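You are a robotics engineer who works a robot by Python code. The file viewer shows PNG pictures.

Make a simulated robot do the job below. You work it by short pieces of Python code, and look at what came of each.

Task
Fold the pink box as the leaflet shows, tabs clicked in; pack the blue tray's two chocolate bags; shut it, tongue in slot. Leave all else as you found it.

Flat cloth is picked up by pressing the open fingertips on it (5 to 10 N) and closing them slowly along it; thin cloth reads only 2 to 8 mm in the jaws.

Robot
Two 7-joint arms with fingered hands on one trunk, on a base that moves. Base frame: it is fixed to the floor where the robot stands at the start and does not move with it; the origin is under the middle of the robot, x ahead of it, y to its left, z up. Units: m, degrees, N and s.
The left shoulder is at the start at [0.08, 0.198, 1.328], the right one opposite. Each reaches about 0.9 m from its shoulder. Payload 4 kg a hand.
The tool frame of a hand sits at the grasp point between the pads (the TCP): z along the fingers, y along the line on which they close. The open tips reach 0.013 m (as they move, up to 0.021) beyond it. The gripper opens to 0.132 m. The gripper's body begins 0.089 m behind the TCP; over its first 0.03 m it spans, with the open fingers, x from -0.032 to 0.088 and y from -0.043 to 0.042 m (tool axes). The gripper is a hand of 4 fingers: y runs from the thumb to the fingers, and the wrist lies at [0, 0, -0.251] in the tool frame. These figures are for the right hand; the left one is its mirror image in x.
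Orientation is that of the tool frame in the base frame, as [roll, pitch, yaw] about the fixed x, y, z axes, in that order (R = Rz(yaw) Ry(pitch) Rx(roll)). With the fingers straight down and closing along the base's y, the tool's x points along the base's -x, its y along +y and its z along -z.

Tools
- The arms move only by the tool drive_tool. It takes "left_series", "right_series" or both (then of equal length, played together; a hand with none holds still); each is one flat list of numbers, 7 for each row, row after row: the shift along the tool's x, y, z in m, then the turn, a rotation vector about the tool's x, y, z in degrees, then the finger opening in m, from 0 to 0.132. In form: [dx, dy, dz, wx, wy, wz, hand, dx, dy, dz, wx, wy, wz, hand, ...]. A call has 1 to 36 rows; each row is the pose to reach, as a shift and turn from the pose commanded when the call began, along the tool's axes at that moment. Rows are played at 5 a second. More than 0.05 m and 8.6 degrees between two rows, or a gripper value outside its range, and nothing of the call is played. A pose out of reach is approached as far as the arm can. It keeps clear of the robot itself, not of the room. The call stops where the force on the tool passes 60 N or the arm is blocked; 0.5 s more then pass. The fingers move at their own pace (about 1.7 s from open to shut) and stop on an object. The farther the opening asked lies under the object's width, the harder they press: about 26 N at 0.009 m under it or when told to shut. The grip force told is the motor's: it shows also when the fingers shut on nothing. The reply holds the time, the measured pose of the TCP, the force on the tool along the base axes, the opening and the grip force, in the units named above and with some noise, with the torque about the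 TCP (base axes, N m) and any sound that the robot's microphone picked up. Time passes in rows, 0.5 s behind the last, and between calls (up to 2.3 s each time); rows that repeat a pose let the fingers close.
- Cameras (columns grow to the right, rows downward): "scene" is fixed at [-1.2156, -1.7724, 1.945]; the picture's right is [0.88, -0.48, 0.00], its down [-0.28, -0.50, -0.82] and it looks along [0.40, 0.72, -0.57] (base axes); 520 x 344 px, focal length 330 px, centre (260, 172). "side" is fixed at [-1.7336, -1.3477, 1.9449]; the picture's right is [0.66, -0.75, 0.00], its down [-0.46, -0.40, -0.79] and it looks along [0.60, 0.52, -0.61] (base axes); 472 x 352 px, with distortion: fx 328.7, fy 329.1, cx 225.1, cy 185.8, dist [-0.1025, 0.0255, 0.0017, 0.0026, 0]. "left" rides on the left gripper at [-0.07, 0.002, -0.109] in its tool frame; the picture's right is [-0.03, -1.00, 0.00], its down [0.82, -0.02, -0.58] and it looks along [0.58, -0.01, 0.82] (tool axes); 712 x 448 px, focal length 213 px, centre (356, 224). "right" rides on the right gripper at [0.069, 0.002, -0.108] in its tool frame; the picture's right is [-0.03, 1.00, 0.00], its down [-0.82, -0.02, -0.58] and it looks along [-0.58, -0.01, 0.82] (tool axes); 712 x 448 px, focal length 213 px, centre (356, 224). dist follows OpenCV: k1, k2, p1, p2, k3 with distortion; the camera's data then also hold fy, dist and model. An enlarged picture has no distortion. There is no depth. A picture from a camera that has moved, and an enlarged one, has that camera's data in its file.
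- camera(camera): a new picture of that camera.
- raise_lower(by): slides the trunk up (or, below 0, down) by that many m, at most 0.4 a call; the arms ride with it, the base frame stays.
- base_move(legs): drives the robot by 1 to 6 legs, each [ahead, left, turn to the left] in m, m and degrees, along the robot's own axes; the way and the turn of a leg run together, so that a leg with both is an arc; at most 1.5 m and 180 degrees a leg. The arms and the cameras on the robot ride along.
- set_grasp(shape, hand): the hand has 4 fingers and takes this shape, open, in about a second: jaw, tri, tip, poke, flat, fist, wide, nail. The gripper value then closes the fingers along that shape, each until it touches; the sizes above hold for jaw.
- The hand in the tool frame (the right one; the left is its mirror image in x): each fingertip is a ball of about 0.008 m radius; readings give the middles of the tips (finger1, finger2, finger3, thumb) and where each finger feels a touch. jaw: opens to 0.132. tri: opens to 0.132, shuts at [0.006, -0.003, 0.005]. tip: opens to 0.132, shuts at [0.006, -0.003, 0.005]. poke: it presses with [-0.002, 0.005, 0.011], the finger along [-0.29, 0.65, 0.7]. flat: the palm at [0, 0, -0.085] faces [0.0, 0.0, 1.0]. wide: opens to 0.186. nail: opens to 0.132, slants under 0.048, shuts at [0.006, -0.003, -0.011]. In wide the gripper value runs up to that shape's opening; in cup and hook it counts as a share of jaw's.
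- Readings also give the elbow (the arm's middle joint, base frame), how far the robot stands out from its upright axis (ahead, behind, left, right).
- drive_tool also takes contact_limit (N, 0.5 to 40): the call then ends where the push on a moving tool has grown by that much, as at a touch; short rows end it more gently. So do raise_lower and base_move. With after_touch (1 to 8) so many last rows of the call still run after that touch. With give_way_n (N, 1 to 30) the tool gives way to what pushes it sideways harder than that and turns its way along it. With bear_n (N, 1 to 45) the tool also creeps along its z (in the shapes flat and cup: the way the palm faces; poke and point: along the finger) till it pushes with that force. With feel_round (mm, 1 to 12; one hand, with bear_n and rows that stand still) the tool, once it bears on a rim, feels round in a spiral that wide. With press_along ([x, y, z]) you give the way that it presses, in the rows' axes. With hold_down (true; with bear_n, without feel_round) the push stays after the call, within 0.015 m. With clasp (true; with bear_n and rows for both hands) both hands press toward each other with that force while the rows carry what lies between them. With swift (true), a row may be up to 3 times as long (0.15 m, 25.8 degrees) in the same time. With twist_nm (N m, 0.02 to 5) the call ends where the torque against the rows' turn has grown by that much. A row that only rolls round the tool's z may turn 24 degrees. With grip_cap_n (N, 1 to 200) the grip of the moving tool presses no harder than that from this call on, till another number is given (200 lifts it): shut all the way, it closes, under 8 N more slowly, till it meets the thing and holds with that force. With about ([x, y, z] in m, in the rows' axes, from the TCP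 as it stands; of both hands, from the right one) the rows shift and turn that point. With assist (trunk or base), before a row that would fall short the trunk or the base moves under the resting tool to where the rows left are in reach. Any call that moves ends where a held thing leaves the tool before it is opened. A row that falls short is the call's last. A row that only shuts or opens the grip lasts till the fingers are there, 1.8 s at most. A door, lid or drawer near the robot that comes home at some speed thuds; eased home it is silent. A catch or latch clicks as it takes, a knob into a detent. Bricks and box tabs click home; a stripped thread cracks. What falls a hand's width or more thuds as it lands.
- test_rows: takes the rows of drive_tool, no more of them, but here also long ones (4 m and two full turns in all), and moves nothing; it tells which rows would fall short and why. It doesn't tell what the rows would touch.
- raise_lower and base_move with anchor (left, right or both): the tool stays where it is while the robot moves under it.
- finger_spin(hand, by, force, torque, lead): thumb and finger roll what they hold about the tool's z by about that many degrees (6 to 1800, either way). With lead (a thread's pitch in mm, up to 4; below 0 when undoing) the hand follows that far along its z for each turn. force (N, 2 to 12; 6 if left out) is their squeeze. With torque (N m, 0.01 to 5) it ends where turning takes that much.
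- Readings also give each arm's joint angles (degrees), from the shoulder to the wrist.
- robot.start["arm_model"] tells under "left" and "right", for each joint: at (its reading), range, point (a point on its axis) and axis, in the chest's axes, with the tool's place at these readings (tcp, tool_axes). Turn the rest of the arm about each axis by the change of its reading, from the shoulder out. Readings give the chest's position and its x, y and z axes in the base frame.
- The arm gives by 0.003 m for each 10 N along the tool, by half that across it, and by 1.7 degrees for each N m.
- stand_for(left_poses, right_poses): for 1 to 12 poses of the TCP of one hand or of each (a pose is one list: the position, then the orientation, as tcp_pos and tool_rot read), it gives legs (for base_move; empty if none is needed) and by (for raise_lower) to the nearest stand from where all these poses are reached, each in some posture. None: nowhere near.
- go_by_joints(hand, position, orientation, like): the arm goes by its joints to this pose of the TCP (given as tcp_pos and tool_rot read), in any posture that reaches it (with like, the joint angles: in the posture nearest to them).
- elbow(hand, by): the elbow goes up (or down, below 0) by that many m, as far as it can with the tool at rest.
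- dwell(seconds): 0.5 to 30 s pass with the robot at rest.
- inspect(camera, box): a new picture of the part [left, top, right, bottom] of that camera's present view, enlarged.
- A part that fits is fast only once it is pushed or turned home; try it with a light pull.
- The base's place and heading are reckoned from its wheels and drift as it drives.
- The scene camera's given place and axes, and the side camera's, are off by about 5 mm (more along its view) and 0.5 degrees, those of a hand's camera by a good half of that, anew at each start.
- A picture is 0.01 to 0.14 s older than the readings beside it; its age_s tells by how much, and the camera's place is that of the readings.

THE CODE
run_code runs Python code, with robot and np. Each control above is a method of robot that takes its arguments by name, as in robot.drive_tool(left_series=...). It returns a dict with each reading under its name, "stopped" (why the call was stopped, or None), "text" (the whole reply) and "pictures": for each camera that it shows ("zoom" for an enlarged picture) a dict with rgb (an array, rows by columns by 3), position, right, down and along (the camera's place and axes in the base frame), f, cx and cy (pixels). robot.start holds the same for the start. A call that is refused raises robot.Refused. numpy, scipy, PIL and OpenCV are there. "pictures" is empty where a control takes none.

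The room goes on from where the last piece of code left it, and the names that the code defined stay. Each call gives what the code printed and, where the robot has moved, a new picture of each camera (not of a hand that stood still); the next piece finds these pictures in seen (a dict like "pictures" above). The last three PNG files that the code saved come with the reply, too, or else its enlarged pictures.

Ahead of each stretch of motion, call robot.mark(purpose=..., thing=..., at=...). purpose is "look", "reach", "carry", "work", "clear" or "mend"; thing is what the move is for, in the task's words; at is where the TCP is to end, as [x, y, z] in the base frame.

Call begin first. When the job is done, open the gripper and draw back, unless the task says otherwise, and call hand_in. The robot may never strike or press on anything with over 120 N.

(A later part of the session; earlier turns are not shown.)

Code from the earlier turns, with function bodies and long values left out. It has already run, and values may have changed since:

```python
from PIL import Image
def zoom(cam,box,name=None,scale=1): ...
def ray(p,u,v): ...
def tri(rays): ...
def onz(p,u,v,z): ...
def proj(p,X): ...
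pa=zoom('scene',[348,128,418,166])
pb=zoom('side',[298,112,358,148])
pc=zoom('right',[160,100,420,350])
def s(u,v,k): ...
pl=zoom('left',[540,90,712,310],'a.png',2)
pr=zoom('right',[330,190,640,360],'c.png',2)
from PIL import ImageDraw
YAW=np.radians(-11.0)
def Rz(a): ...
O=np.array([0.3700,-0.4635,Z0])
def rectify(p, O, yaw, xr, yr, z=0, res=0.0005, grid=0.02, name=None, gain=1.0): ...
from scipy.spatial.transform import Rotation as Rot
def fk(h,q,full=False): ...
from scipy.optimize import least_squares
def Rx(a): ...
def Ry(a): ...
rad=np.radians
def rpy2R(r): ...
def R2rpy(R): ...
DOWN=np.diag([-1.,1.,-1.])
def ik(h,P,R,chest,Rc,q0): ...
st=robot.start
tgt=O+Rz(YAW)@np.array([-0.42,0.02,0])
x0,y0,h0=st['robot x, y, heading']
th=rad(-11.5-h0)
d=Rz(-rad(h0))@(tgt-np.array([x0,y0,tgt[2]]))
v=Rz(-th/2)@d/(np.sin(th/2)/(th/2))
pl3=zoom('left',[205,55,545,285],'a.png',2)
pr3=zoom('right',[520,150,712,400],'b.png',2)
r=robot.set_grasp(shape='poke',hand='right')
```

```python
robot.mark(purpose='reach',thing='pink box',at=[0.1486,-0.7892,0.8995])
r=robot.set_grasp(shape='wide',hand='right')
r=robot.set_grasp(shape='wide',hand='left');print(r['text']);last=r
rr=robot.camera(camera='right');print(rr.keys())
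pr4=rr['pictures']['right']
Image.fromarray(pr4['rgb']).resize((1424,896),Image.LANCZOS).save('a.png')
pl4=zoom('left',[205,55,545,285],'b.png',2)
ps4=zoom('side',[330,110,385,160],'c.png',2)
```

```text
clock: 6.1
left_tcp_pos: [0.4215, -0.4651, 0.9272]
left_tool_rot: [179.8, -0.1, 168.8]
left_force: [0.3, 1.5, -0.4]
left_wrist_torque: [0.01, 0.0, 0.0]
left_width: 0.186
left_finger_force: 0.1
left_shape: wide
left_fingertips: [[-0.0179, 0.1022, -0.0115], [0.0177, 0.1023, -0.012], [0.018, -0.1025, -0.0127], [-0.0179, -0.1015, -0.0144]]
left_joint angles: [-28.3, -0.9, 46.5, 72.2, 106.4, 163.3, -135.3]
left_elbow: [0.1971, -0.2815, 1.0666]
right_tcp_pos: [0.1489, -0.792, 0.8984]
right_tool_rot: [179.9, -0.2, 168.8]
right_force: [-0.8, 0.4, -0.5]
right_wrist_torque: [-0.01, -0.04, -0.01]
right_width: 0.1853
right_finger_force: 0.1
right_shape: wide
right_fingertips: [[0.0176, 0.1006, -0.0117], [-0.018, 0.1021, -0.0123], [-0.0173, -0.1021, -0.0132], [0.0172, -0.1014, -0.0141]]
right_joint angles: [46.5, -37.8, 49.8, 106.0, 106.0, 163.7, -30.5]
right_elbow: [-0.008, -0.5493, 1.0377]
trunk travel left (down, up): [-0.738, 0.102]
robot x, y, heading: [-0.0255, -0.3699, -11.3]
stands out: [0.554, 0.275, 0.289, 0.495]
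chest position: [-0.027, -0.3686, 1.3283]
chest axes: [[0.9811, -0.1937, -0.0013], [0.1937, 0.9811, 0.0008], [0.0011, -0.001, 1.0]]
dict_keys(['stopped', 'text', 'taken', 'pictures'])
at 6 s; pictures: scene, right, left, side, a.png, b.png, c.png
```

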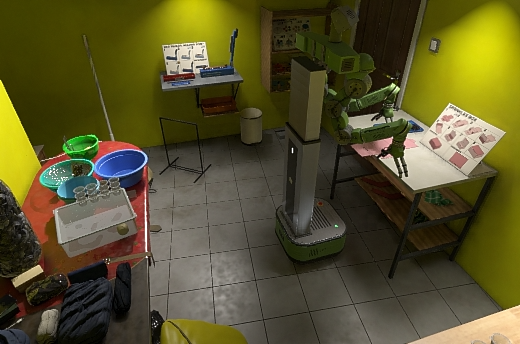

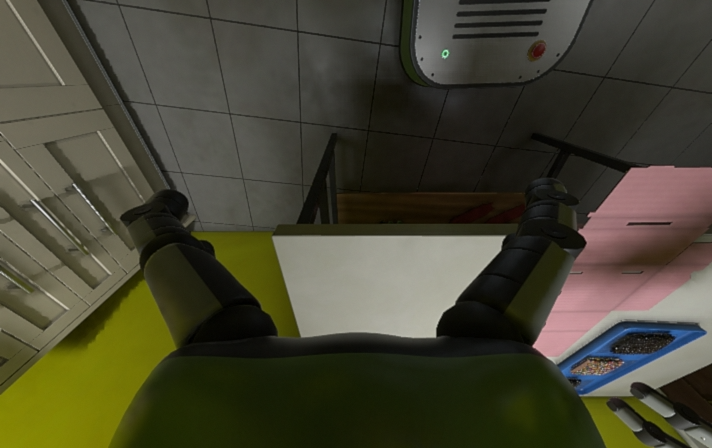

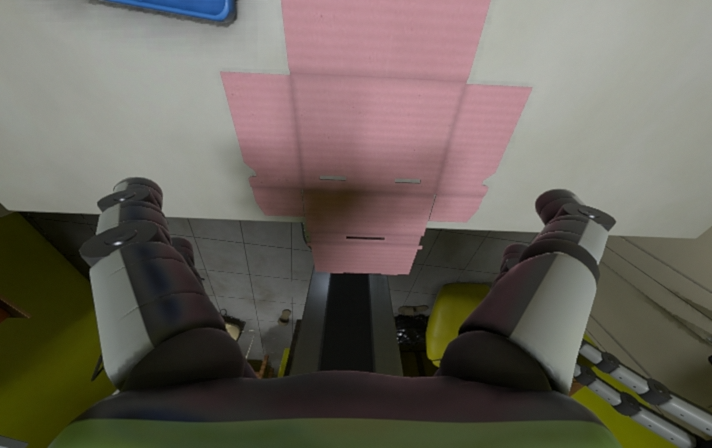

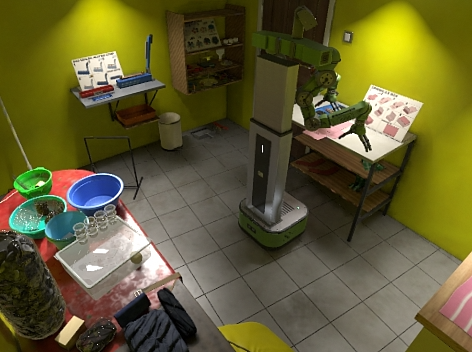

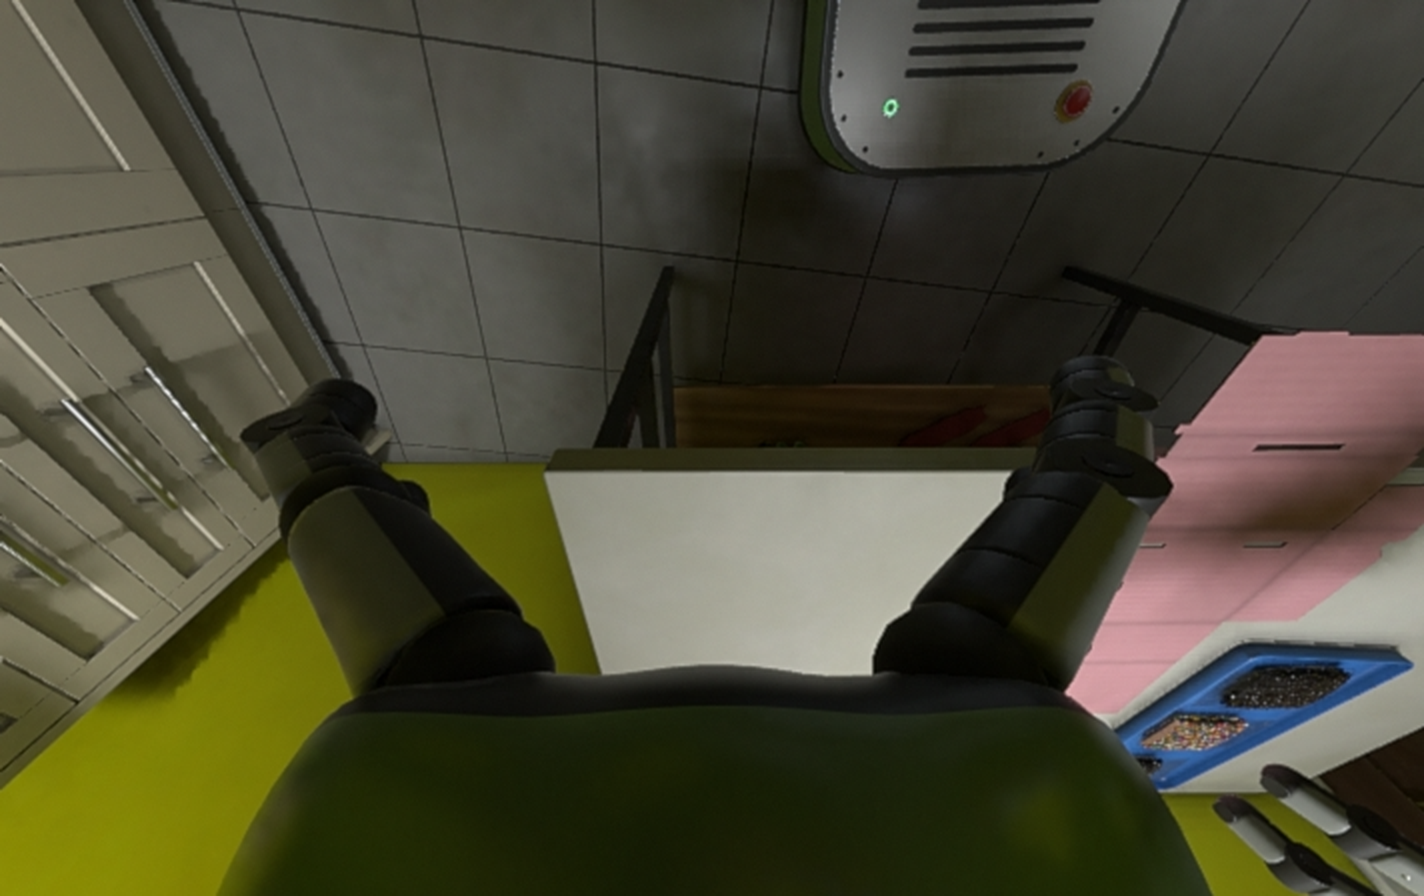

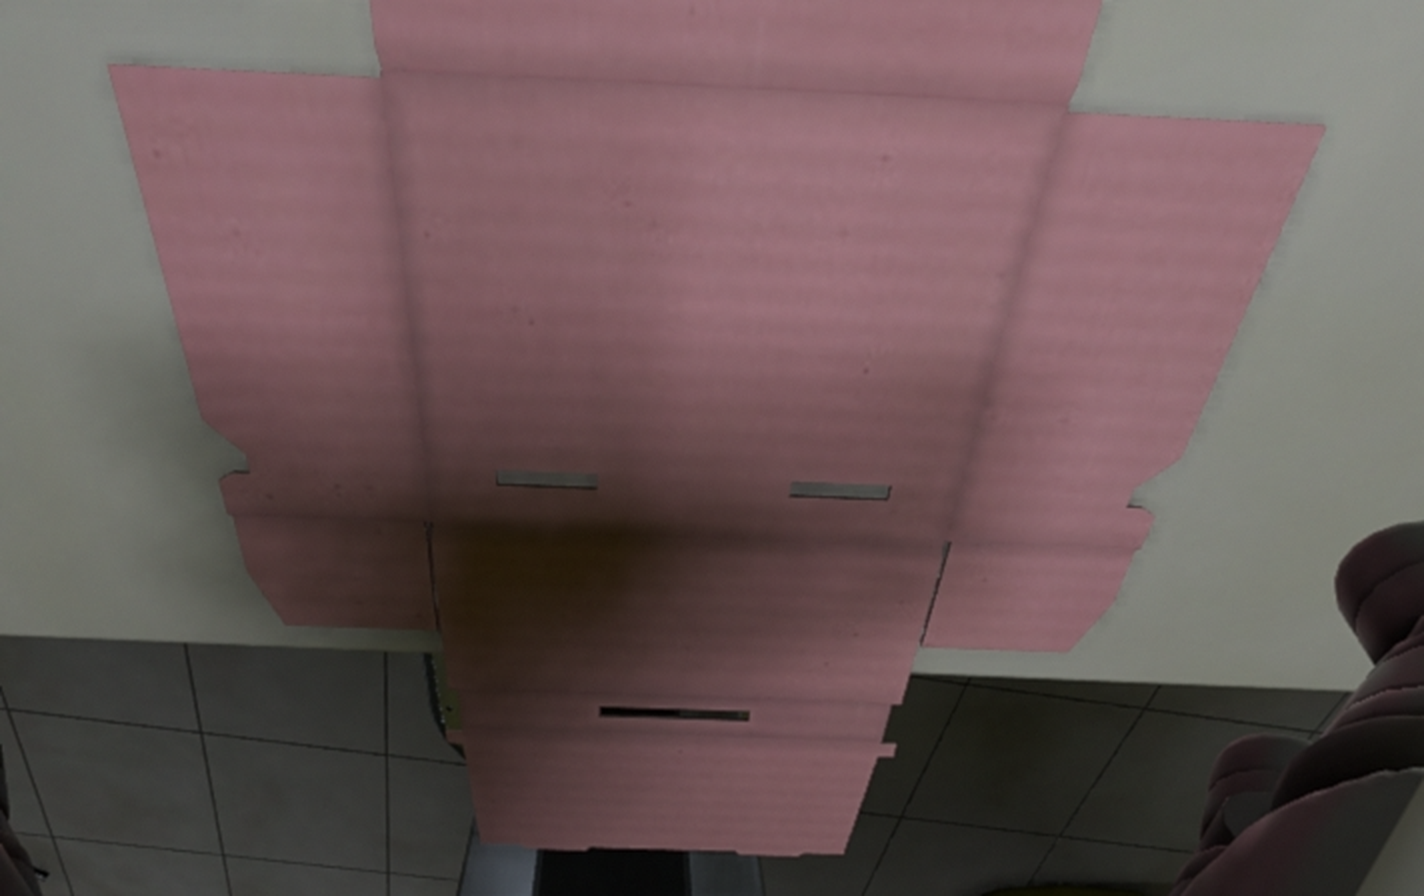

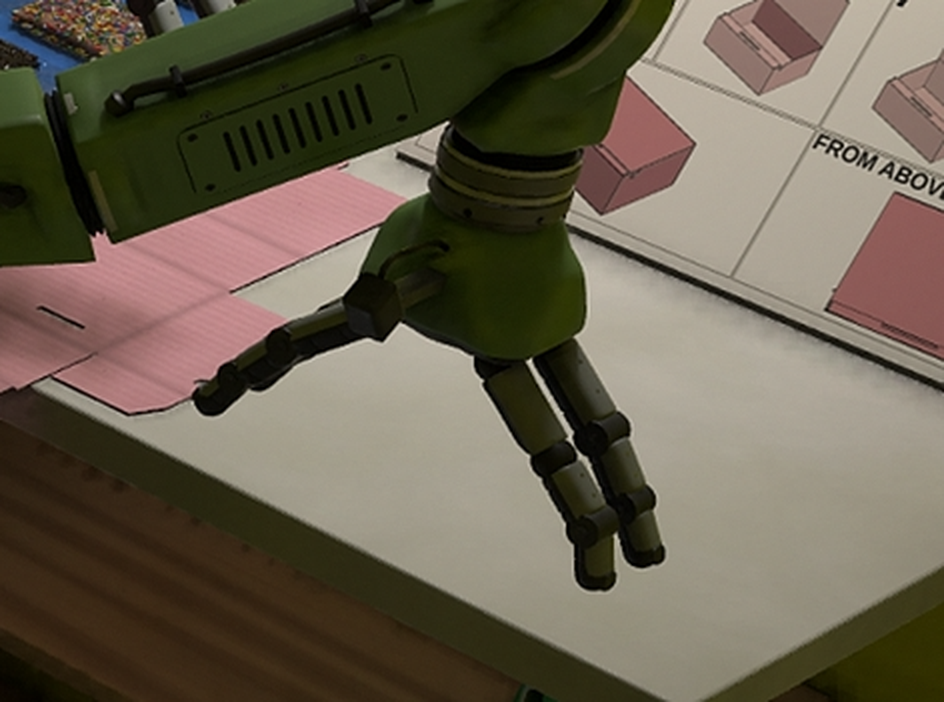

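```python
Rt=rpy2R(last['right_tool_rot']);Pt=np.array(last['right_tcp_pos'])
for uv in [(1102,392),(1108,462)]:
    o,d=ray(pr4,*s(*uv,2));o=Rt.T@(o-Pt);d=Rt.T@d
    print([o+d*(x-o[0])/d[0] for x in (0.027,0.029)])
# feature points of flat blank (mm); sign 1=left
FP={'sideBack':(112.5,140.5),'slit':(1,79.5),'bsOuterBack':(19,58.2),'bsInnerBack':(19,28.7),'bsOuterFront':(14.2,58.2),'bsInnerFront':(14.2,28.7),
'tsBack':(-67.8,26.7),'tsFront':(-72.3,26.7),'inner':(-141,73.7),'ear':(-38,130),'lid':(282,79.3),'backCorner':(112.8,78.5),'frontTop':(-63,79.3),'notchBack':(31,140.5),'tongueTip':(311,15)}
OBS=[] # cam, pic, epoch, name, side, u, v, sigma px
def add(cam,p,ep,k,items,sig):
    for n,sd,u,v in items: OBS.append((cam,p,ep,n,sd,*s(u,v,k),sig))
add('left',pl4,1,2,[('sideBack',1,108,65),('sideBack',-1,1326,127),('slit',1,428,522),('slit',-1,948,542),('bsOuterBack',1,496,471),('bsInnerBack',1,597,475),('bsInnerBack',-1,790,482),('bsOuterBack',-1,891,486),
('bsOuterFront',-1,889,500),('bsInnerFront',-1,790,496),('tsBack',1,599,707),('tsBack',-1,749,711),('tsFront',1,599,717),('tsFront',-1,749,721),('inner',1,480,843),('inner',-1,844,854),('ear',1,285,625),('ear',-1,1069,651),('frontTop',-1,902,704),('notchBack',1,202,418),('notchBack',-1,1181,459)],0.7)
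add('left',pl,0,2,[('inner',1,832,803),('inner',-1,1116,852),('slit',1,1159,521),('ear',1,925,584),('sideBack',1,1421,94),('bsOuterBack',1,1273,486),('bsInnerBack',1,1346,504),('tsBack',1,1089,700),('tsBack',-1,1200,721),('notchBack',1,1098,396)],1.0)
add('right',pc,0,2,[('inner',1,995,180),('inner',-1,421,74),('slit',1,933,558),('ear',1,1090,496),('ear',-1,301,386),('sideBack',1,1020,745),('tsFront',1,803,369),('tsFront',-1,630,343),('tsBack',1,802,381),('tsBack',-1,629,355),('bsOuterFront',1,870,577),('bsInnerFront',1,793,567),('frontTop',1,962,418),('backCorner',1,891,733),('notchBack',1,1065,630)],0.7)
add('right',pr3,1,2,[('inner',-1,1127,65),('slit',-1,848,413),('sideBack',1,1194,574),('backCorner',1,1060,576),('tsFront',-1,1119,259),('tsFront',1,1278,258),('tsBack',-1,1111,269),('bsOuterFront',-1,884,437),('bsInnerFront',-1,958,436),('bsOuterFront',1,1173,435),('bsInnerFront',1,1100,436),('lid',1,873,740),('frontTop',-1,943,283)],1.0)
add('scene',pa,2,2.5,[('inner',1,45,398),('inner',-1,264,604),('slit',1,378,329),('slit',-1,630,547),('sideBack',1,547,210),('sideBack',-1,1012,581),('ear',-1,619,641),('lid',1,1031,215),('backCorner',-1,906,493),('tsBack',1,293,430),('tsFront',-1,362,504),('notchBack',-1,810,621),('tongueTip',-1,1256,321)],0.8)
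add('side',pb,2,2.5,[('inner',1,83,484),('inner',-1,385,635),('slit',1,317,373),('slit',-1,642,532),('sideBack',-1,960,506),('ear',-1,690,614),('ear',1,150,353),('lid',1,768,183),('lid',-1,1097,323),('backCorner',-1,831,443),('tsBack',1,305,476),('tsFront',-1,405,532),('notchBack',-1,828,569),('tongueTip',1,943,220)],0.8)
# fingertip balls in the hand cameras (start pose)
TIPOBS=[('right',pc,st,3,*s(512,319,2)),('right',pc,st,2,*s(581,485,2)),('right',pr,st,1,*s(609,243,2)),('left',pl,st,3,*s(487,397,2)),('left',pl,st,2,*s(407,604,2))]
for cam,p,S,i,u,v in TIPOBS:
    X=np.array(S[cam+'_tcp_pos'])+rpy2R(S[cam+'_tool_rot'])@np.array(S[cam+'_fingertips'][i]);print(cam,i,proj(p,X),u,v)
def corr(p,c):
    # c: shift (3) and rotvec (3) in the camera's own axes
    A=np.c_[p['right'],p['down'],p['along']];q=dict(p)
    q['position']=p['position']+A@c[:3];B=A@Rot.from_rotvec(c[3:]).as_matrix()
    q['right'],q['down'],q['along']=B.T;return q
names=list(FP);cams=['left','right','scene','side']
def unpack(x):
    C={c:x[6*i:6*i+6] for i,c in enumerate(cams)};return C,x[24:28],x[28:31],x[31:].reshape(-1,2)
def res(x):
    C,B,D,F=unpack(x);out=[]
    for cam,p,ep,n,sd,u,v,sig in OBS:
        f=F[names.index(n)];X=B[:3]+Rz(B[3])@np.array([f[0],sd*f[1],0])
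        if ep==0: X=Rz(D[2])@X+np.array([D[0],D[1],0])
        out+=list((proj(corr(p,C[cam]),X)-[u,v])/sig)
    for c in cams:
        k=(0.003,0.3) if c in('left','right') else (0.008,0.6)
        out+=list(C[c][:3]/k[0])+list(C[c][3:]/rad(k[1]))
    out+=[D[0]/0.005,D[1]/0.005,D[2]/rad(0.4)]
    out+=list((F-np.array([FP[n] for n in names])/1000).ravel()/0.01)+[(F[names.index('slit')][0]-0.001)/1e-5]
    return np.array(out)
x0=np.r_[np.zeros(24),O,rad(-12),np.zeros(3),(np.array([FP[n] for n in names])/1000).ravel()]
sol=least_squares(res,x0,x_scale=1e-3,loss='soft_l1',f_scale=2)
C,B,D,F=unpack(sol.x);print(np.sqrt(np.mean(sol.fun**2)))
for c in cams:print(c,C[c][:3]*1000,np.degrees(C[c][3:]))
print(B[:3],np.degrees(B[3]),D);print({n:np.round(f*1000,1).tolist() for n,f in zip(names,F)})
cov=np.linalg.inv(sol.jac.T@sol.jac);print(np.sqrt(np.diag(cov))[24:28])
for cam,p,S,i,u,v in TIPOBS:
    X=np.array(S[cam+'_tcp_pos'])+rpy2R(S[cam+'_tool_rot'])@np.array(S[cam+'_fingertips'][i]);print(cam,i,proj(corr(p,C[cam]),X),u,v)
```

```text
[array([ 0.027 ,  0.0754, -0.0358]), array([ 0.029 ,  0.0718, -0.0395])]
[array([ 0.027 ,  0.0602, -0.0578]), array([ 0.029 ,  0.0573, -0.0603])]
right 3 [246.8003 154.7685] 255.75 159.25
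right 2 [278.7648 241.3148] 290.25 242.25
right 1 [314.5412 120.9478] 304.25 121.25
left 3 [252.1299 203.0786] 243.25 198.25
left 2 [210.8062 302.062 ] 203.25 301.75
0.5987303309700933
left [ 1.5464 -3.4138  3.1113] [0.011  0.2209 0.0528]
right [ 1.2002  1.9403 -4.9901] [ 0.0073  0.21   -0.1974]
scene [1.1676 2.51   2.0998] [-0.1683 -0.2747  0.5781]
side [-2.4157 -1.1648 -3.7234] [0.132  0.1717 0.2699]
[ 0.3707 -0.4736  0.8006] -12.016279526210697 [-0.0049  0.0025  0.0102]
{'sideBack': [112.4, 140.7], 'slit': [1.0, 80.3], 'bsOuterBack': [19.0, 58.4], 'bsInnerBack': [19.0, 28.6], 'bsOuterFront': [14.7, 58.6], 'bsInnerFront': [14.7, 28.8], 'tsBack': [-68.4, 26.7], 'tsFront': [-72.6, 26.8], 'inner': [-141.0, 74.2], 'ear': [-37.9, 131.6], 'lid': [283.2, 80.4], 'backCorner': [113.4, 80.0], 'frontTop': [-63.0, 80.2], 'notchBack': [31.2, 140.8], 'tongueTip': [311.5, 14.3]}
[0.0027 0.0023 0.0027 0.0027]
right 3 [250.3852 150.7777] 255.75 159.25
right 2 [280.406 235.146] 290.25 242.25
right 1 [299.7557 114.9523] 304.25 121.25
left 3 [251.0246 213.4267] 243.25 198.25
left 2 [208.9032 312.8446] 203.25 301.75
at 6 s; pictures: none, as the robot has not moved
```

```python
from scipy.spatial.transform import Slerp
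from scipy.interpolate import PchipInterpolator
BO=B[:3].copy();BY=float(B[3])
def W(p): return BO+Rz(BY)@(np.array(p,float)/1000)      # box mm -> base
def toB(P): return Rz(BY).T@(np.array(P)-BO)*1000
def pose(p,Rb,tp=(0,0,0),w=None):
    R=Rz(BY)@Rb; return (W(p)-R@(np.array(tp,float)/1000),R,w)
def meas(h,r=None):
    r=r or last; return np.array(r[h+'_tcp_pos']),rpy2R(r[h+'_tool_rot'])
cmd={h:meas(h) for h in('left','right')};wid={'left':0.186,'right':0.186}
def ang(A,Bm): return np.degrees(np.linalg.norm(Rot.from_matrix(A.T@Bm).as_rotvec()))
def dense(h,wps,v,wv,start=None):
    P0,R0=start or cmd[h];Ps=[P0];Rs=[R0];ws=[wid[h]];T=[0]
    for wp in wps:
        P,R,w=wp[:3];vv=wp[3] if len(wp)>3 else v
        T.append(T[-1]+max(np.linalg.norm(P-Ps[-1])/vv,ang(Rs[-1],R)/wv,abs((ws[-1] if w is None else w)-ws[-1])/0.015,1e-3));Ps.append(P);Rs.append(R);ws.append(ws[-1] if w is None else w)
    return np.array(T),PchipInterpolator(T,np.array(Ps)),Slerp(T,Rot.from_matrix(Rs)),np.array(ws)
def ease(n):
    u=np.ones(n)
    if n>=5:u[0]=u[-1]=0.45;u[1]=u[-2]=0.85
    return np.cumsum(u)/u.sum()
def plan(L=None,R=None,v=0.03,wv=6.5,n=None,tail=0):
    D={h:dense(h,w,v,wv) for h,w in(('left',L),('right',R)) if w}
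    Tm=max(d[0][-1] for d in D.values())
    n=n or int(np.ceil(Tm+(1.4 if Tm>3.5 else 0)))
    out={}
    for h,(T,fp,fr,ws) in D.items():
        ts=np.clip(ease(n)*T[-1],0,T[-1]);ts=np.r_[ts,[T[-1]]*tail]
        out[h]=[(fp(t),fr(t).as_matrix(),float(np.interp(t,T,ws))) for t in ts]
    return out
def series(pl_):
    kw={}
    for h,rows in pl_.items():
        P0,R0=cmd[h];S=[]
        for P,R,w in rows: S+=list(R0.T@(P-P0))+list(np.degrees(Rot.from_matrix(R0.T@R).as_rotvec()))+[w]
        kw[h+'_series']=[round(float(a),5) for a in S]
    return kw
def tipsB(h,r=None):
    r=r or last;P,R=meas(h,r);return np.array([toB(P+R@np.array(t)) for t in r[h+'_fingertips']])
def report(r,hs=('left','right')):
    print('stopped:',r['stopped'],'clock',r['clock'])
    known={'clock','stands','chest','trunk','robot'}
    for ln in r['text'].split('\n'):
        k=ln.split(':')[0]
        if k.split(' ')[0] in known: continue
        if any(k.endswith(e) for e in('tcp_pos','tool_rot','_shape','fingertips','elbow')):continue
        if k.startswith(('left','right')) and not k.startswith(tuple(hs)):continue
        print('  ',ln)
    for h in hs:
        P,R=meas(h,r);print(h,'tcpB',np.round(toB(P),1),'err',np.round(Rz(BY).T@(P-cmd[h][0])*1000,1),round(ang(R,cmd[h][1]),2),'tipsB',np.round(tipsB(h,r),1).tolist())
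def test(pl_): 
    r=robot.test_rows(**series(pl_));print(r['text']);return r
LOG=[]
def go(pl_,purpose,thing='pink box',mh=None,**kw):
    global last
    hs=list(pl_);mh=mh or hs[-1]
    robot.mark(purpose=purpose,thing=thing,at=[round(float(a),4) for a in pl_[mh][-1][0]])
    r=robot.drive_tool(**series(pl_),**kw);last=r;LOG.append(r)
    for h in hs:
        wid[h]=pl_[h][-1][2]
        cmd[h]=pl_[h][-1][:2] if not(r['stopped'] or 'bear_n' in kw or 'give_way_n' in kw) else meas(h,r)
    report(r);return r
def sync(*hs):
    for h in hs: cmd[h]=meas(h)
PAIR=(0,102,-12)
RH_L=Ry(rad(-3))@Rz(rad(90))@DOWN
RP_R=Rx(rad(8))@DOWN
p1=plan(L=[pose((50,0,70),Ry(rad(-2))@Rz(rad(70))@DOWN,PAIR),pose((58,0,30),RH_L,PAIR)],R=[pose((-76,-178,25),RP_R,(-18,102,-12))])
print(len(p1['left']));test(p1)
print([np.round(toB(P+R@np.array(PAIR)/1000)) for P,R,w in p1['left']])
```

```text
16
every row is in reach
left fingertips at the last pose, as now bent (base frame): [[0.43, -0.465, 0.831], [0.423, -0.501, 0.831], [0.622, -0.543, 0.842], [0.629, -0.508, 0.844]]
right fingertips at the last pose, as now bent (base frame): [[0.223, -0.625, 0.826], [0.258, -0.631, 0.826], [0.216, -0.829, 0.799], [0.181, -0.821, 0.8]]
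[array([ 47., 113., 138.]), array([ 47., 101., 136.]), array([ 47.,  87., 133.]), array([ 47.,  75., 128.]), array([ 46.,  63., 123.]), array([ 46.,  53., 117.]), array([ 45.,  44., 110.]), array([ 45.,  35., 103.]), array([45., 26., 95.]), array([46., 17., 87.]), array([47.,  9., 79.]), array([50.,  0., 70.]), array([52., -5., 60.]), array([55., -4., 47.]), array([57., -2., 36.]), array([58.,  0., 30.])]
at 6 s; pictures: scene, side
```

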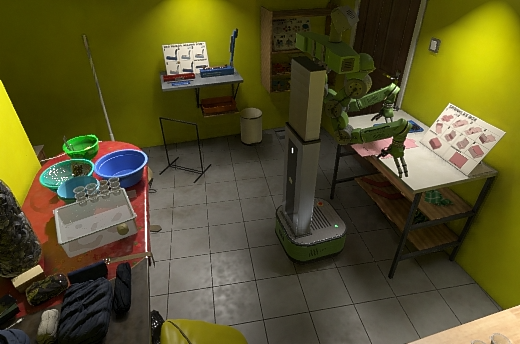

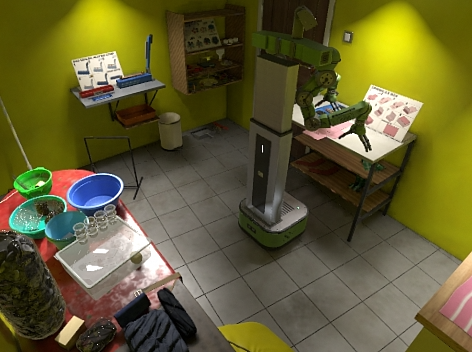

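```python
p1=plan(R=[pose((-76,-178,25),RP_R,(-18,102,-12))],L=[pose((50,0,70),Ry(rad(-2))@Rz(rad(70))@DOWN,PAIR),pose((58,0,20),RH_L,PAIR)])
r=go(p1,'reach',mh='left')
```

```text
stopped: None clock 10.6
   left_force: [0.5, 0.0, 0.7]
   left_wrist_torque: [0.03, -0.03, 0.07]
   left_width: 0.186
   left_finger_force: 0.0
   left_joint angles: [-25.0, 32.5, 3.3, 59.9, 141.7, 113.1, -13.0]
   right_force: [-0.4, -0.1, 0.2]
   right_wrist_torque: [-0.01, -0.01, 0.0]
   right_width: 0.1853
   right_finger_force: 0.0
   right_joint angles: [31.1, -25.1, 24.6, 105.1, 134.5, 138.6, 9.1]
   left joints allow a turn about the tool's z of: [160.0, -180.0]
   right joints allow a turn about the tool's z of: [160.0, -180.0]
left tcpB [160.9   2.8  13.6] err [0.4 2.8 0.2] 0.14 tipsB [[58.4, 21.4, 20.4], [58.2, -15.9, 21.8], [262.3, -14.9, 33.1], [261.5, 20.8, 33.4]]
right tcpB [ -94.6 -276.7    0.7] err [-0.6  0.6  1.8] 0.27 tipsB [[-111.9, -178.7, 26.2], [-76.3, -177.4, 27.1], [-77.6, -379.7, -0.4], [-112.1, -379.0, 0.5]]
at 11 s; pictures: scene, right, left, side
```

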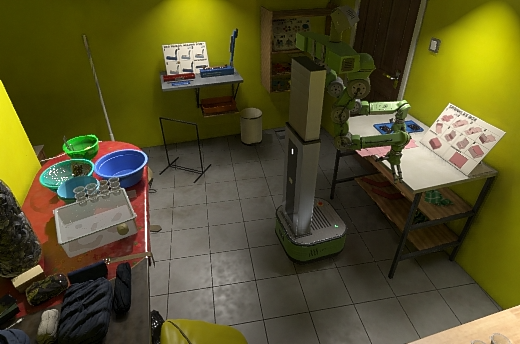

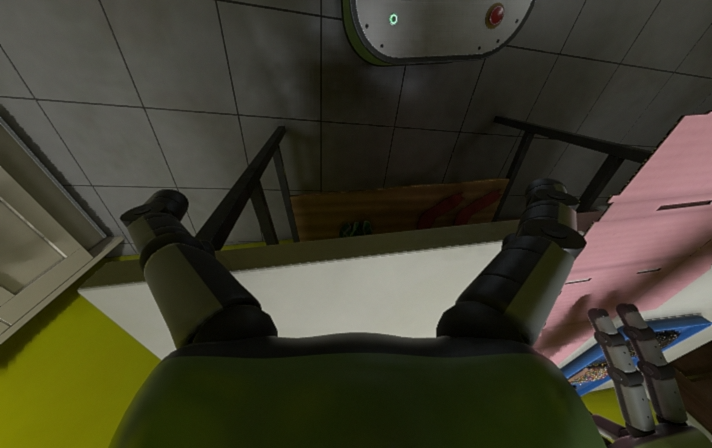

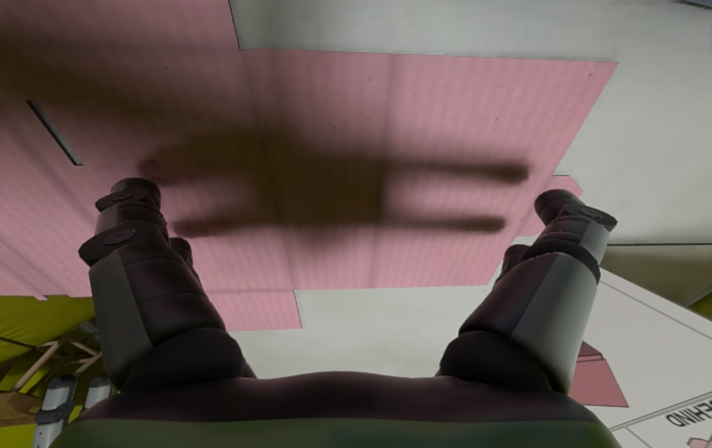

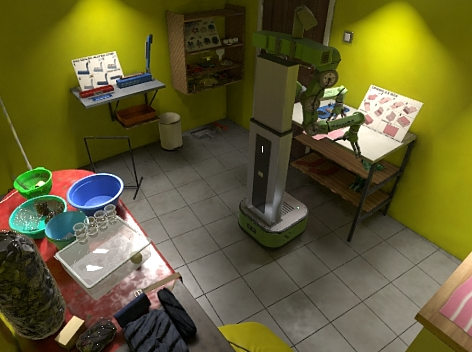

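```python
pl5=robot.camera(camera='left')['pictures']['left'];S5=last
Image.fromarray(pl5['rgb']).resize((1424,896),Image.LANCZOS).save('a.png')
pr5=zoom('right',[540,90,712,400],'b.png',2)
```

```text
at 11 s; pictures: a.png, b.png
```

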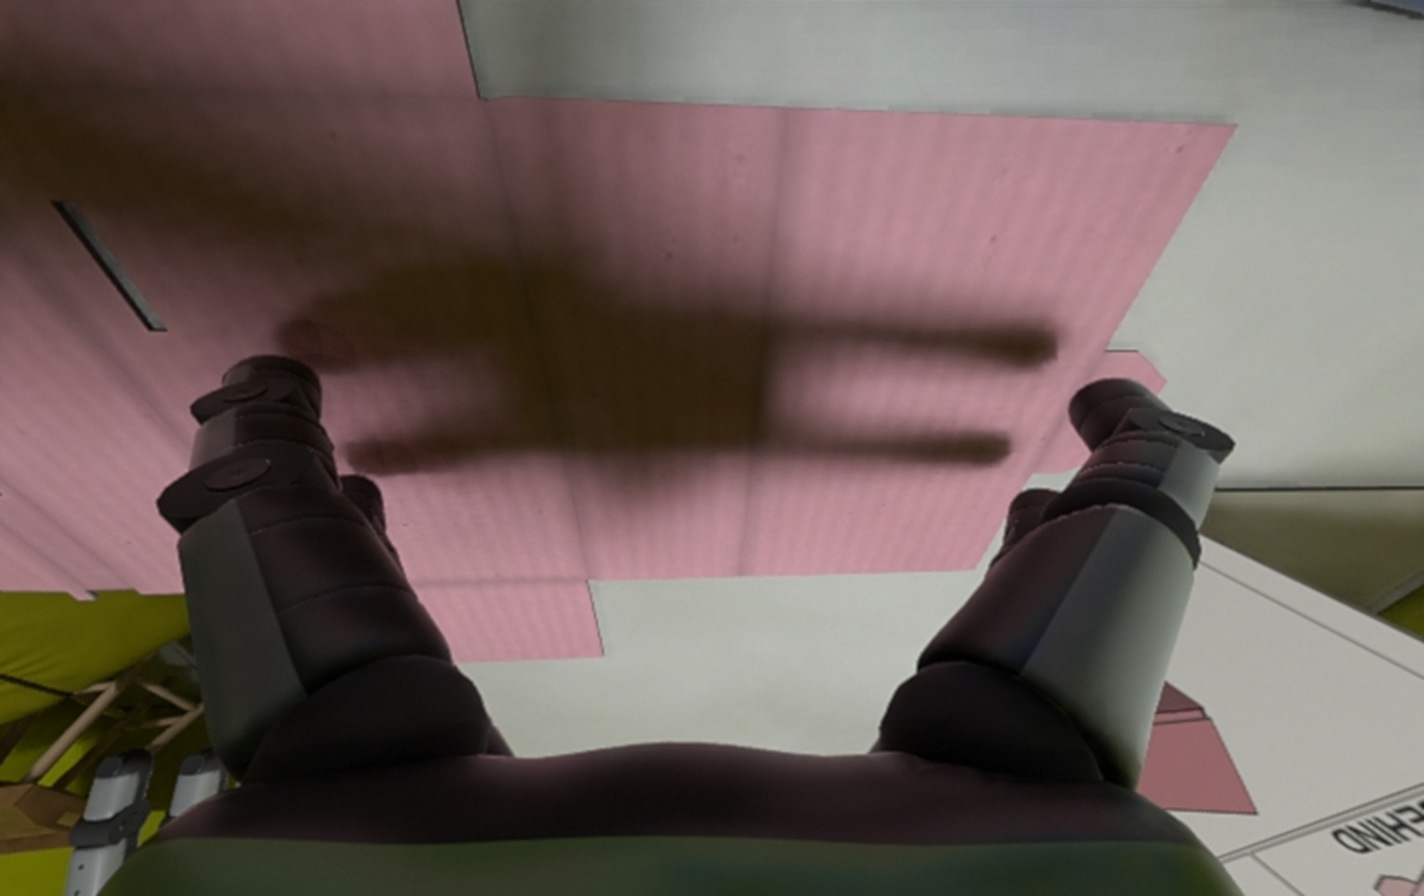

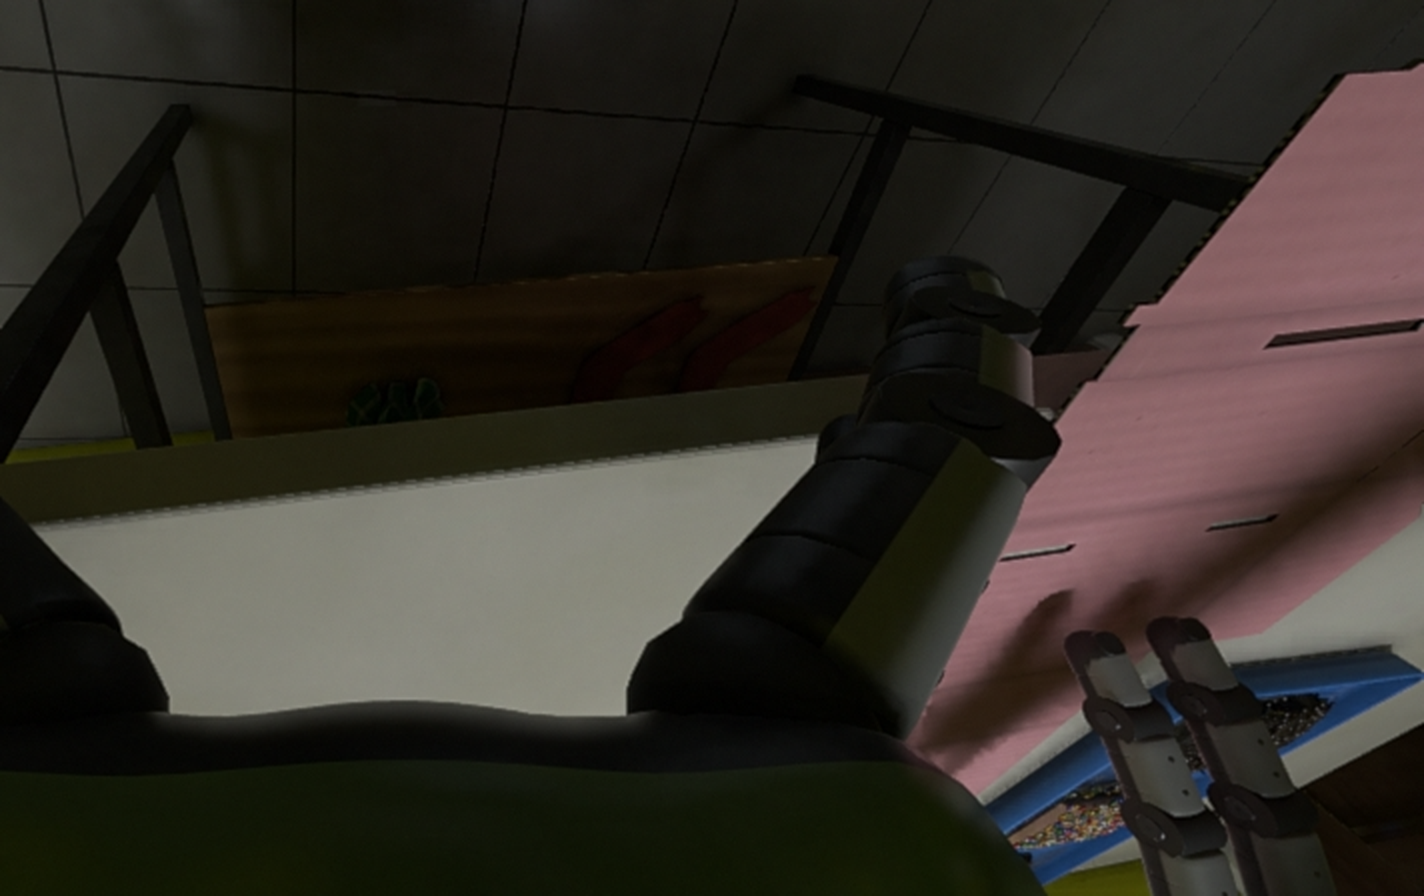

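```python
add('left',pl5,1,2,[('backCorner',1,480,98),('backCorner',-1,588,580),('lid',1,1238,125),('lid',-1,976,569),('sideBack',-1,604,656),('bsOuterBack',1,70,201),('bsOuterFront',1,51,200),('bsInnerBack',1,167,331),('bsInnerFront',1,149,331),('tongueTip',1,1167,382),('frontTop',-1,120,589)],0.7)
add('right',pr5,1,2,[('inner',-1,1340,75),('frontTop',-1,1087,382),('tsBack',-1,1263,349),('tsFront',-1,1274,336),('bsInnerFront',-1,1076,544),('bsOuterFront',1,1279,514),('bsInnerFront',1,1213,524),('bsInnerBack',1,1206,532),('sideBack',1,1260,633)],1.0)
sol=least_squares(res,sol.x,x_scale=1e-3,loss='soft_l1',f_scale=2)
C,B,D,F=unpack(sol.x);print(np.sqrt(np.mean(sol.fun**2)))
for c in cams:print(c,C[c][:3]*1000,np.degrees(C[c][3:]))
print(B[:3],np.degrees(B[3]),D,toB(B[:3]));print({n:np.round(f*1000,1).tolist() for n,f in zip(names,F)})
cov=np.linalg.inv(sol.jac.T@sol.jac);print(np.sqrt(np.diag(cov))[24:28])
sync('left','right')
P,R=cmd['left']
p2=plan(L=[(P+np.array([0,0,-0.020]),R,None)],v=0.004,n=6)
r=go(p2,'reach',contact_limit=4)
```

```text
1.1355054262289135
left [ 0.7436  1.7783 -1.2394] [ 0.0392  0.2909 -0.0534]
right [  0.5174   3.2891 -10.9793] [-0.1708  0.2333 -0.3066]
scene [-1.6169  0.7905 -2.2852] [-0.126  -0.2466  0.4603]
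side [-5.7832 -1.6243 -7.4059] [0.1971 0.2293 0.1767]
[ 0.3692 -0.4729  0.8067] -11.854878782682059 [-0.0038  0.0019  0.0083] [-1.6512  0.436   6.1113]
{'sideBack': [112.5, 141.0], 'slit': [1.0, 80.4], 'bsOuterBack': [18.9, 58.6], 'bsInnerBack': [19.0, 28.7], 'bsOuterFront': [14.8, 58.7], 'bsInnerFront': [14.7, 28.8], 'tsBack': [-68.5, 26.7], 'tsFront': [-72.7, 26.8], 'inner': [-141.0, 74.3], 'ear': [-38.0, 131.7], 'lid': [285.1, 80.0], 'backCorner': [113.5, 79.5], 'frontTop': [-63.5, 79.8], 'notchBack': [31.2, 141.0], 'tongueTip': [313.2, 13.6]}
[0.0004 0.0004 0.0022 0.002 ]
stopped: stopped in row 6 (left hand): the force on the tool changed by as much as was asked; the commanded pose now lies on the row's line, as far along as the tool got clock 12.3
   left_force: [-0.1, -1.2, 2.6]
   left_wrist_torque: [0.04, 0.28, 0.07]
   left_width: 0.1855
   left_finger_force: 0.0
   left_touch: [[-0.0183, 0.1024, -0.0051], [0.0186, 0.101, -0.005], -, -]
   left_joint angles: [-25.0, 33.6, 1.8, 57.6, 143.6, 110.0, -11.4]
   right_force: [-0.1, -0.3, -0.2]
   right_wrist_torque: [0.01, -0.04, 0.01]
   right_width: 0.1853
   right_finger_force: 0.0
   right_joint angles: [31.0, -25.1, 24.6, 105.0, 134.5, 138.6, 9.1]
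   left joints allow a turn about the tool's z of: [160.0, -180.0]
   stopped in row 6 (left hand): the force on the tool changed by as much as was asked; the commanded pose now lies on the row's line, as far along as the tool got
left tcpB [158.6   3.1   0.7] err [0. 0. 0.] 0.0 tipsB [[57.2, 21.6, 6.5], [56.5, -14.2, 7.6], [260.1, -14.6, 19.8], [259.3, 21.1, 19.9]]
right tcpB [ -95.1 -276.7    0.8] err [-0.5 -0.   0.1] 0.0 tipsB [[-112.5, -178.7, 26.3], [-76.9, -177.4, 27.2], [-78.1, -379.7, -0.3], [-112.6, -379.1, 0.6]]
at 12 s; pictures: scene, left, side
```

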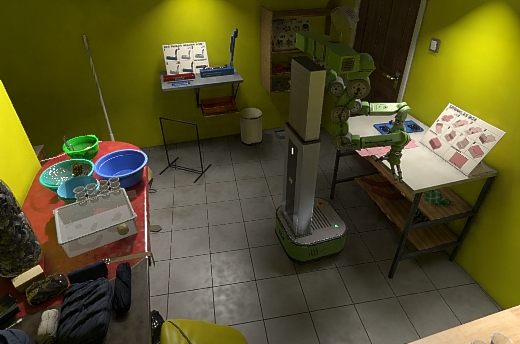

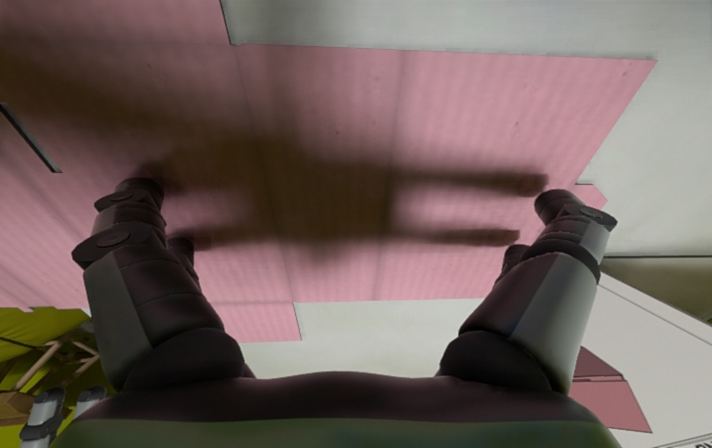

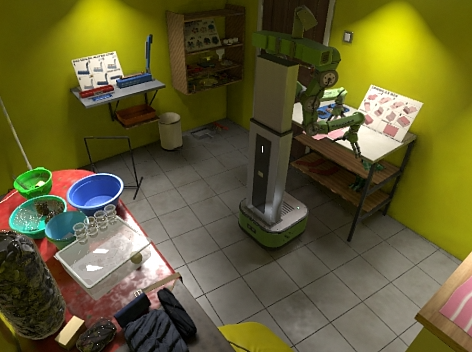

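```python
P,R=cmd['left']
p3=plan(L=[(P+Rz(BY)@np.array([-0.085,0,0]),R,None)],v=0.012,tail=1)
p3['left']=[(P,R,wid['left'])]*2+p3['left']
r=go(p3,'work',bear_n=7,hold_down=True)
```

```text
stopped: None clock 15.2
   left_force: [0.1, 0.5, 9.2]
   left_still pressing with: 7
   left_wrist_torque: [0.13, 0.88, 0.07]
   left_width: 0.186
   left_finger_force: 0.0
   left_touch: [[-0.0184, 0.1032, -0.0066], [0.0183, 0.1016, -0.0056], -, -]
   left_joint angles: [-29.1, 15.4, 9.0, 76.2, 137.2, 122.4, -14.1]
   right_force: [-0.3, 0.3, -0.6]
   right_wrist_torque: [-0.01, -0.03, 0.0]
   right_width: 0.1853
   right_finger_force: 0.1
   right_joint angles: [31.0, -25.0, 24.6, 104.9, 134.5, 138.6, 9.2]
   left joints allow a turn about the tool's z of: [160.0, -180.0]
left tcpB [73.8  2.2 -2.4] err [0. 0. 0.] 0.0 tipsB [[-28.9, 20.5, 7.1], [-28.2, -15.0, 5.9], [175.6, -15.4, 15.2], [174.8, 20.3, 15.4]]
right tcpB [ -95.1 -276.5    0.9] err [-0.6  0.2  0.2] 0.0 tipsB [[-112.5, -178.5, 26.4], [-76.9, -177.2, 27.3], [-78.1, -379.5, -0.2], [-112.7, -378.9, 0.7]]
at 15 s; pictures: scene, left, side
```

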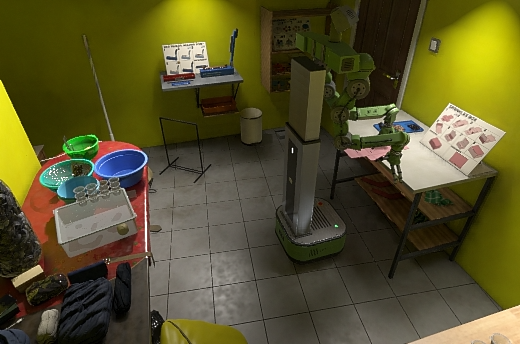

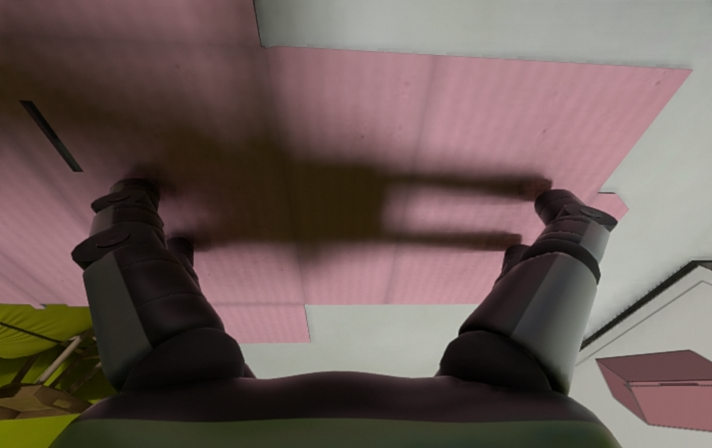

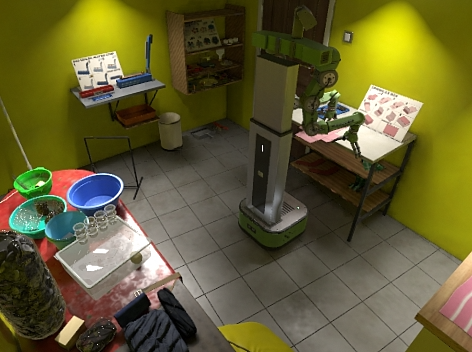

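```python
def res2(x):
    return np.r_[res(x),(x[26]-0.8006)/0.0003]
OBS_all=list(OBS)
OBS[:]=[o[:7]+((o[7]*3) if (o[1] is pl5 or o[1] is pr5) else o[7],) for o in OBS_all]
sol=least_squares(res2,sol.x,x_scale=1e-3,loss='soft_l1',f_scale=2)
C,B,D,F=unpack(sol.x);print(np.sqrt(np.mean(sol.fun**2)))
for c in cams:print(c,C[c][:3]*1000,np.degrees(C[c][3:]))
print(toB(B[:3]),np.degrees(B[3]));print({n:np.round(f*1000,1).tolist() for n,f in zip(names,F)})
def cam(c,box=None):
    p=(robot.inspect(camera=c,box=box)['pictures']['zoom'] if box else robot.camera(camera=c)['pictures'][c]);return corr(p,C[c])
T_=2.5
def sym(pts): return pts+[(x,-y) for x,y in pts[::-1]]
PAN={ # name: parent, hinge point, hinge axis, outlines (flat coordinates, mm)
'base':(None,None,None,[sym([(0,78.5),(113,78.5)]),[(14.7,28.7),(19,28.7),(19,58.5),(14.7,58.5)],[(14.7,-28.7),(19,-28.7),(19,-58.5),(14.7,-58.5)]]),
'front':('base',(0,0),(0,1,0),[sym([(0,80),(-63,80)])]),
'strip':('front',(-63,0),(0,1,0),[sym([(-63,77),(-80.6,77)]),sym([(-68.4,26.7),(-72.6,26.7)])]),
'inner':('strip',(-80.6,0),(0,1,0),[sym([(-80.6,82.5),(-87,82.5),(-87,77),(-141,74.2),(-141,57),(-143,55),(-143,32),(-141,30)])]),
'back':('base',(113,0),(0,-1,0),[sym([(113,80),(176.5,80)])]),
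'lid':('back',(176.5,0),(0,-1,0),[sym([(176.5,80),(283.2,80)])]),
'tongue':('lid',(283.2,0),(0,-1,0),[sym([(283.2,24),(296,24),(311.5,14.3)])]),
}
for n,sg in(('L',1),('R',-1)):
    PAN['side'+n]=('base',(0,78.5*sg),(sg,0,0),[[(x,y*sg) for x,y in[(1.5,78.5),(1.5,140.8),(12,140.8),(15,137),(15,131),(21,131),(31,140.8),(112.5,140.8),(112.5,78.5)]]])
    PAN['ear'+n]=('side'+n,(1.5,0),(0,1,0),[[(x,y*sg) for x,y in[(1.5,81),(1.5,139.5),(-18,139.5),(-38,131.6),(-38,81)]]])
ST={k:0. for k in PAN if k!='base'};ST.update(x=-73.,y=0.,yaw=0.,z=0.,pitch=0.,roll=0.)
def panelT(n,S):
    if n=='base': return Rz(rad(S['yaw']))@Ry(rad(S['pitch']))@Rx(rad(S['roll'])),np.array([S['x'],S['y'],S['z']])
    par,hp,ax,_=PAN[n];R,t=panelT(par,S);hp=np.array([hp[0],hp[1],-T_/2]);Q=Rot.from_rotvec(np.array(ax)*rad(S[n])).as_matrix()
    return R@Q,t+R@(hp-Q@hp)
def pp(n,xy,S=None,face=0):
    R,t=panelT(n,S or ST);return R@np.array([xy[0],xy[1],-face*T_])+t
def overlay(p,name,S=None,k=2,gain=1.0,extra=(),skip=()):
    I=Image.fromarray(np.clip(p['rgb']*float(gain),0,255).astype('u1')).resize((int(p['rgb'].shape[1]*k),int(p['rgb'].shape[0]*k)),Image.LANCZOS);Dr=ImageDraw.Draw(I)
    def seg(a,b,col):
        X=[W(a+(b-a)*t) for t in np.linspace(0,1,9)]
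        U=[tuple((proj(p,x)+.5)*k-.5) for x in X if (x-p['position'])@p['along']>0.02]
        if len(U)>1:Dr.line(U,fill=col)
    for n,(_,_,_,ols) in PAN.items():
        if n in skip: continue
        for ol in ols:
            Q=[pp(n,q,S) for q in ol]
            for a,b in zip(Q,Q[1:]+Q[:1]):seg(a,b,(0,255,255))
    for a,b in extra: seg(np.array(a,float),np.array(b,float),(255,255,0))
    I.save(name)
def fit(obs,free,S=None):
    S=dict(S or ST)
    def f(x):
        S.update(zip(free,x));return np.concatenate([proj(p,W(pp(n,xy,S,*fc)))-s(u,v,k) for p,k,n,xy,u,v,*fc in obs])
    r=least_squares(f,[S[a] for a in free]);S.update(zip(free,map(float,r.x)));print({a:round(S[a],1) for a in free},'res px',np.round(f(r.x),1));return S
EDGE=[((-49,-400,-2.5),(-49,400,-2.5))]
pL=cam('left');pR=cam('right',[500,60,712,400]);pS=cam('scene',[335,125,415,178])
overlay(pL,'a.png',extra=EDGE);overlay(pR,'b.png',extra=EDGE,gain=1.4);overlay(pS,'c.png',extra=EDGE,k=2.5)
```

```text
0.6793601245425599
left [ 0.4254 -2.2092  3.8153] [ 0.0259  0.3163 -0.0662]
right [ 0.9691  1.2392 -5.262 ] [-0.0458  0.3079 -0.3224]
scene [1.3717 3.202  1.11  ] [-0.1811 -0.3151  0.4778]
side [-2.1811  0.2919 -4.2254] [0.1347 0.1489 0.1717]
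[-1.3124  0.7043  0.0311] -11.860968587333485
{'sideBack': [112.4, 140.8], 'slit': [1.0, 80.3], 'bsOuterBack': [19.0, 58.5], 'bsInnerBack': [19.0, 28.6], 'bsOuterFront': [14.7, 58.6], 'bsInnerFront': [14.7, 28.8], 'tsBack': [-68.4, 26.7], 'tsFront': [-72.6, 26.7], 'inner': [-141.0, 74.2], 'ear': [-38.0, 131.6], 'lid': [284.0, 80.3], 'backCorner': [113.5, 79.9], 'frontTop': [-63.2, 80.1], 'notchBack': [31.2, 140.8], 'tongueTip': [312.2, 14.1]}
at 15 s; pictures: a.png, b.png, c.png
```

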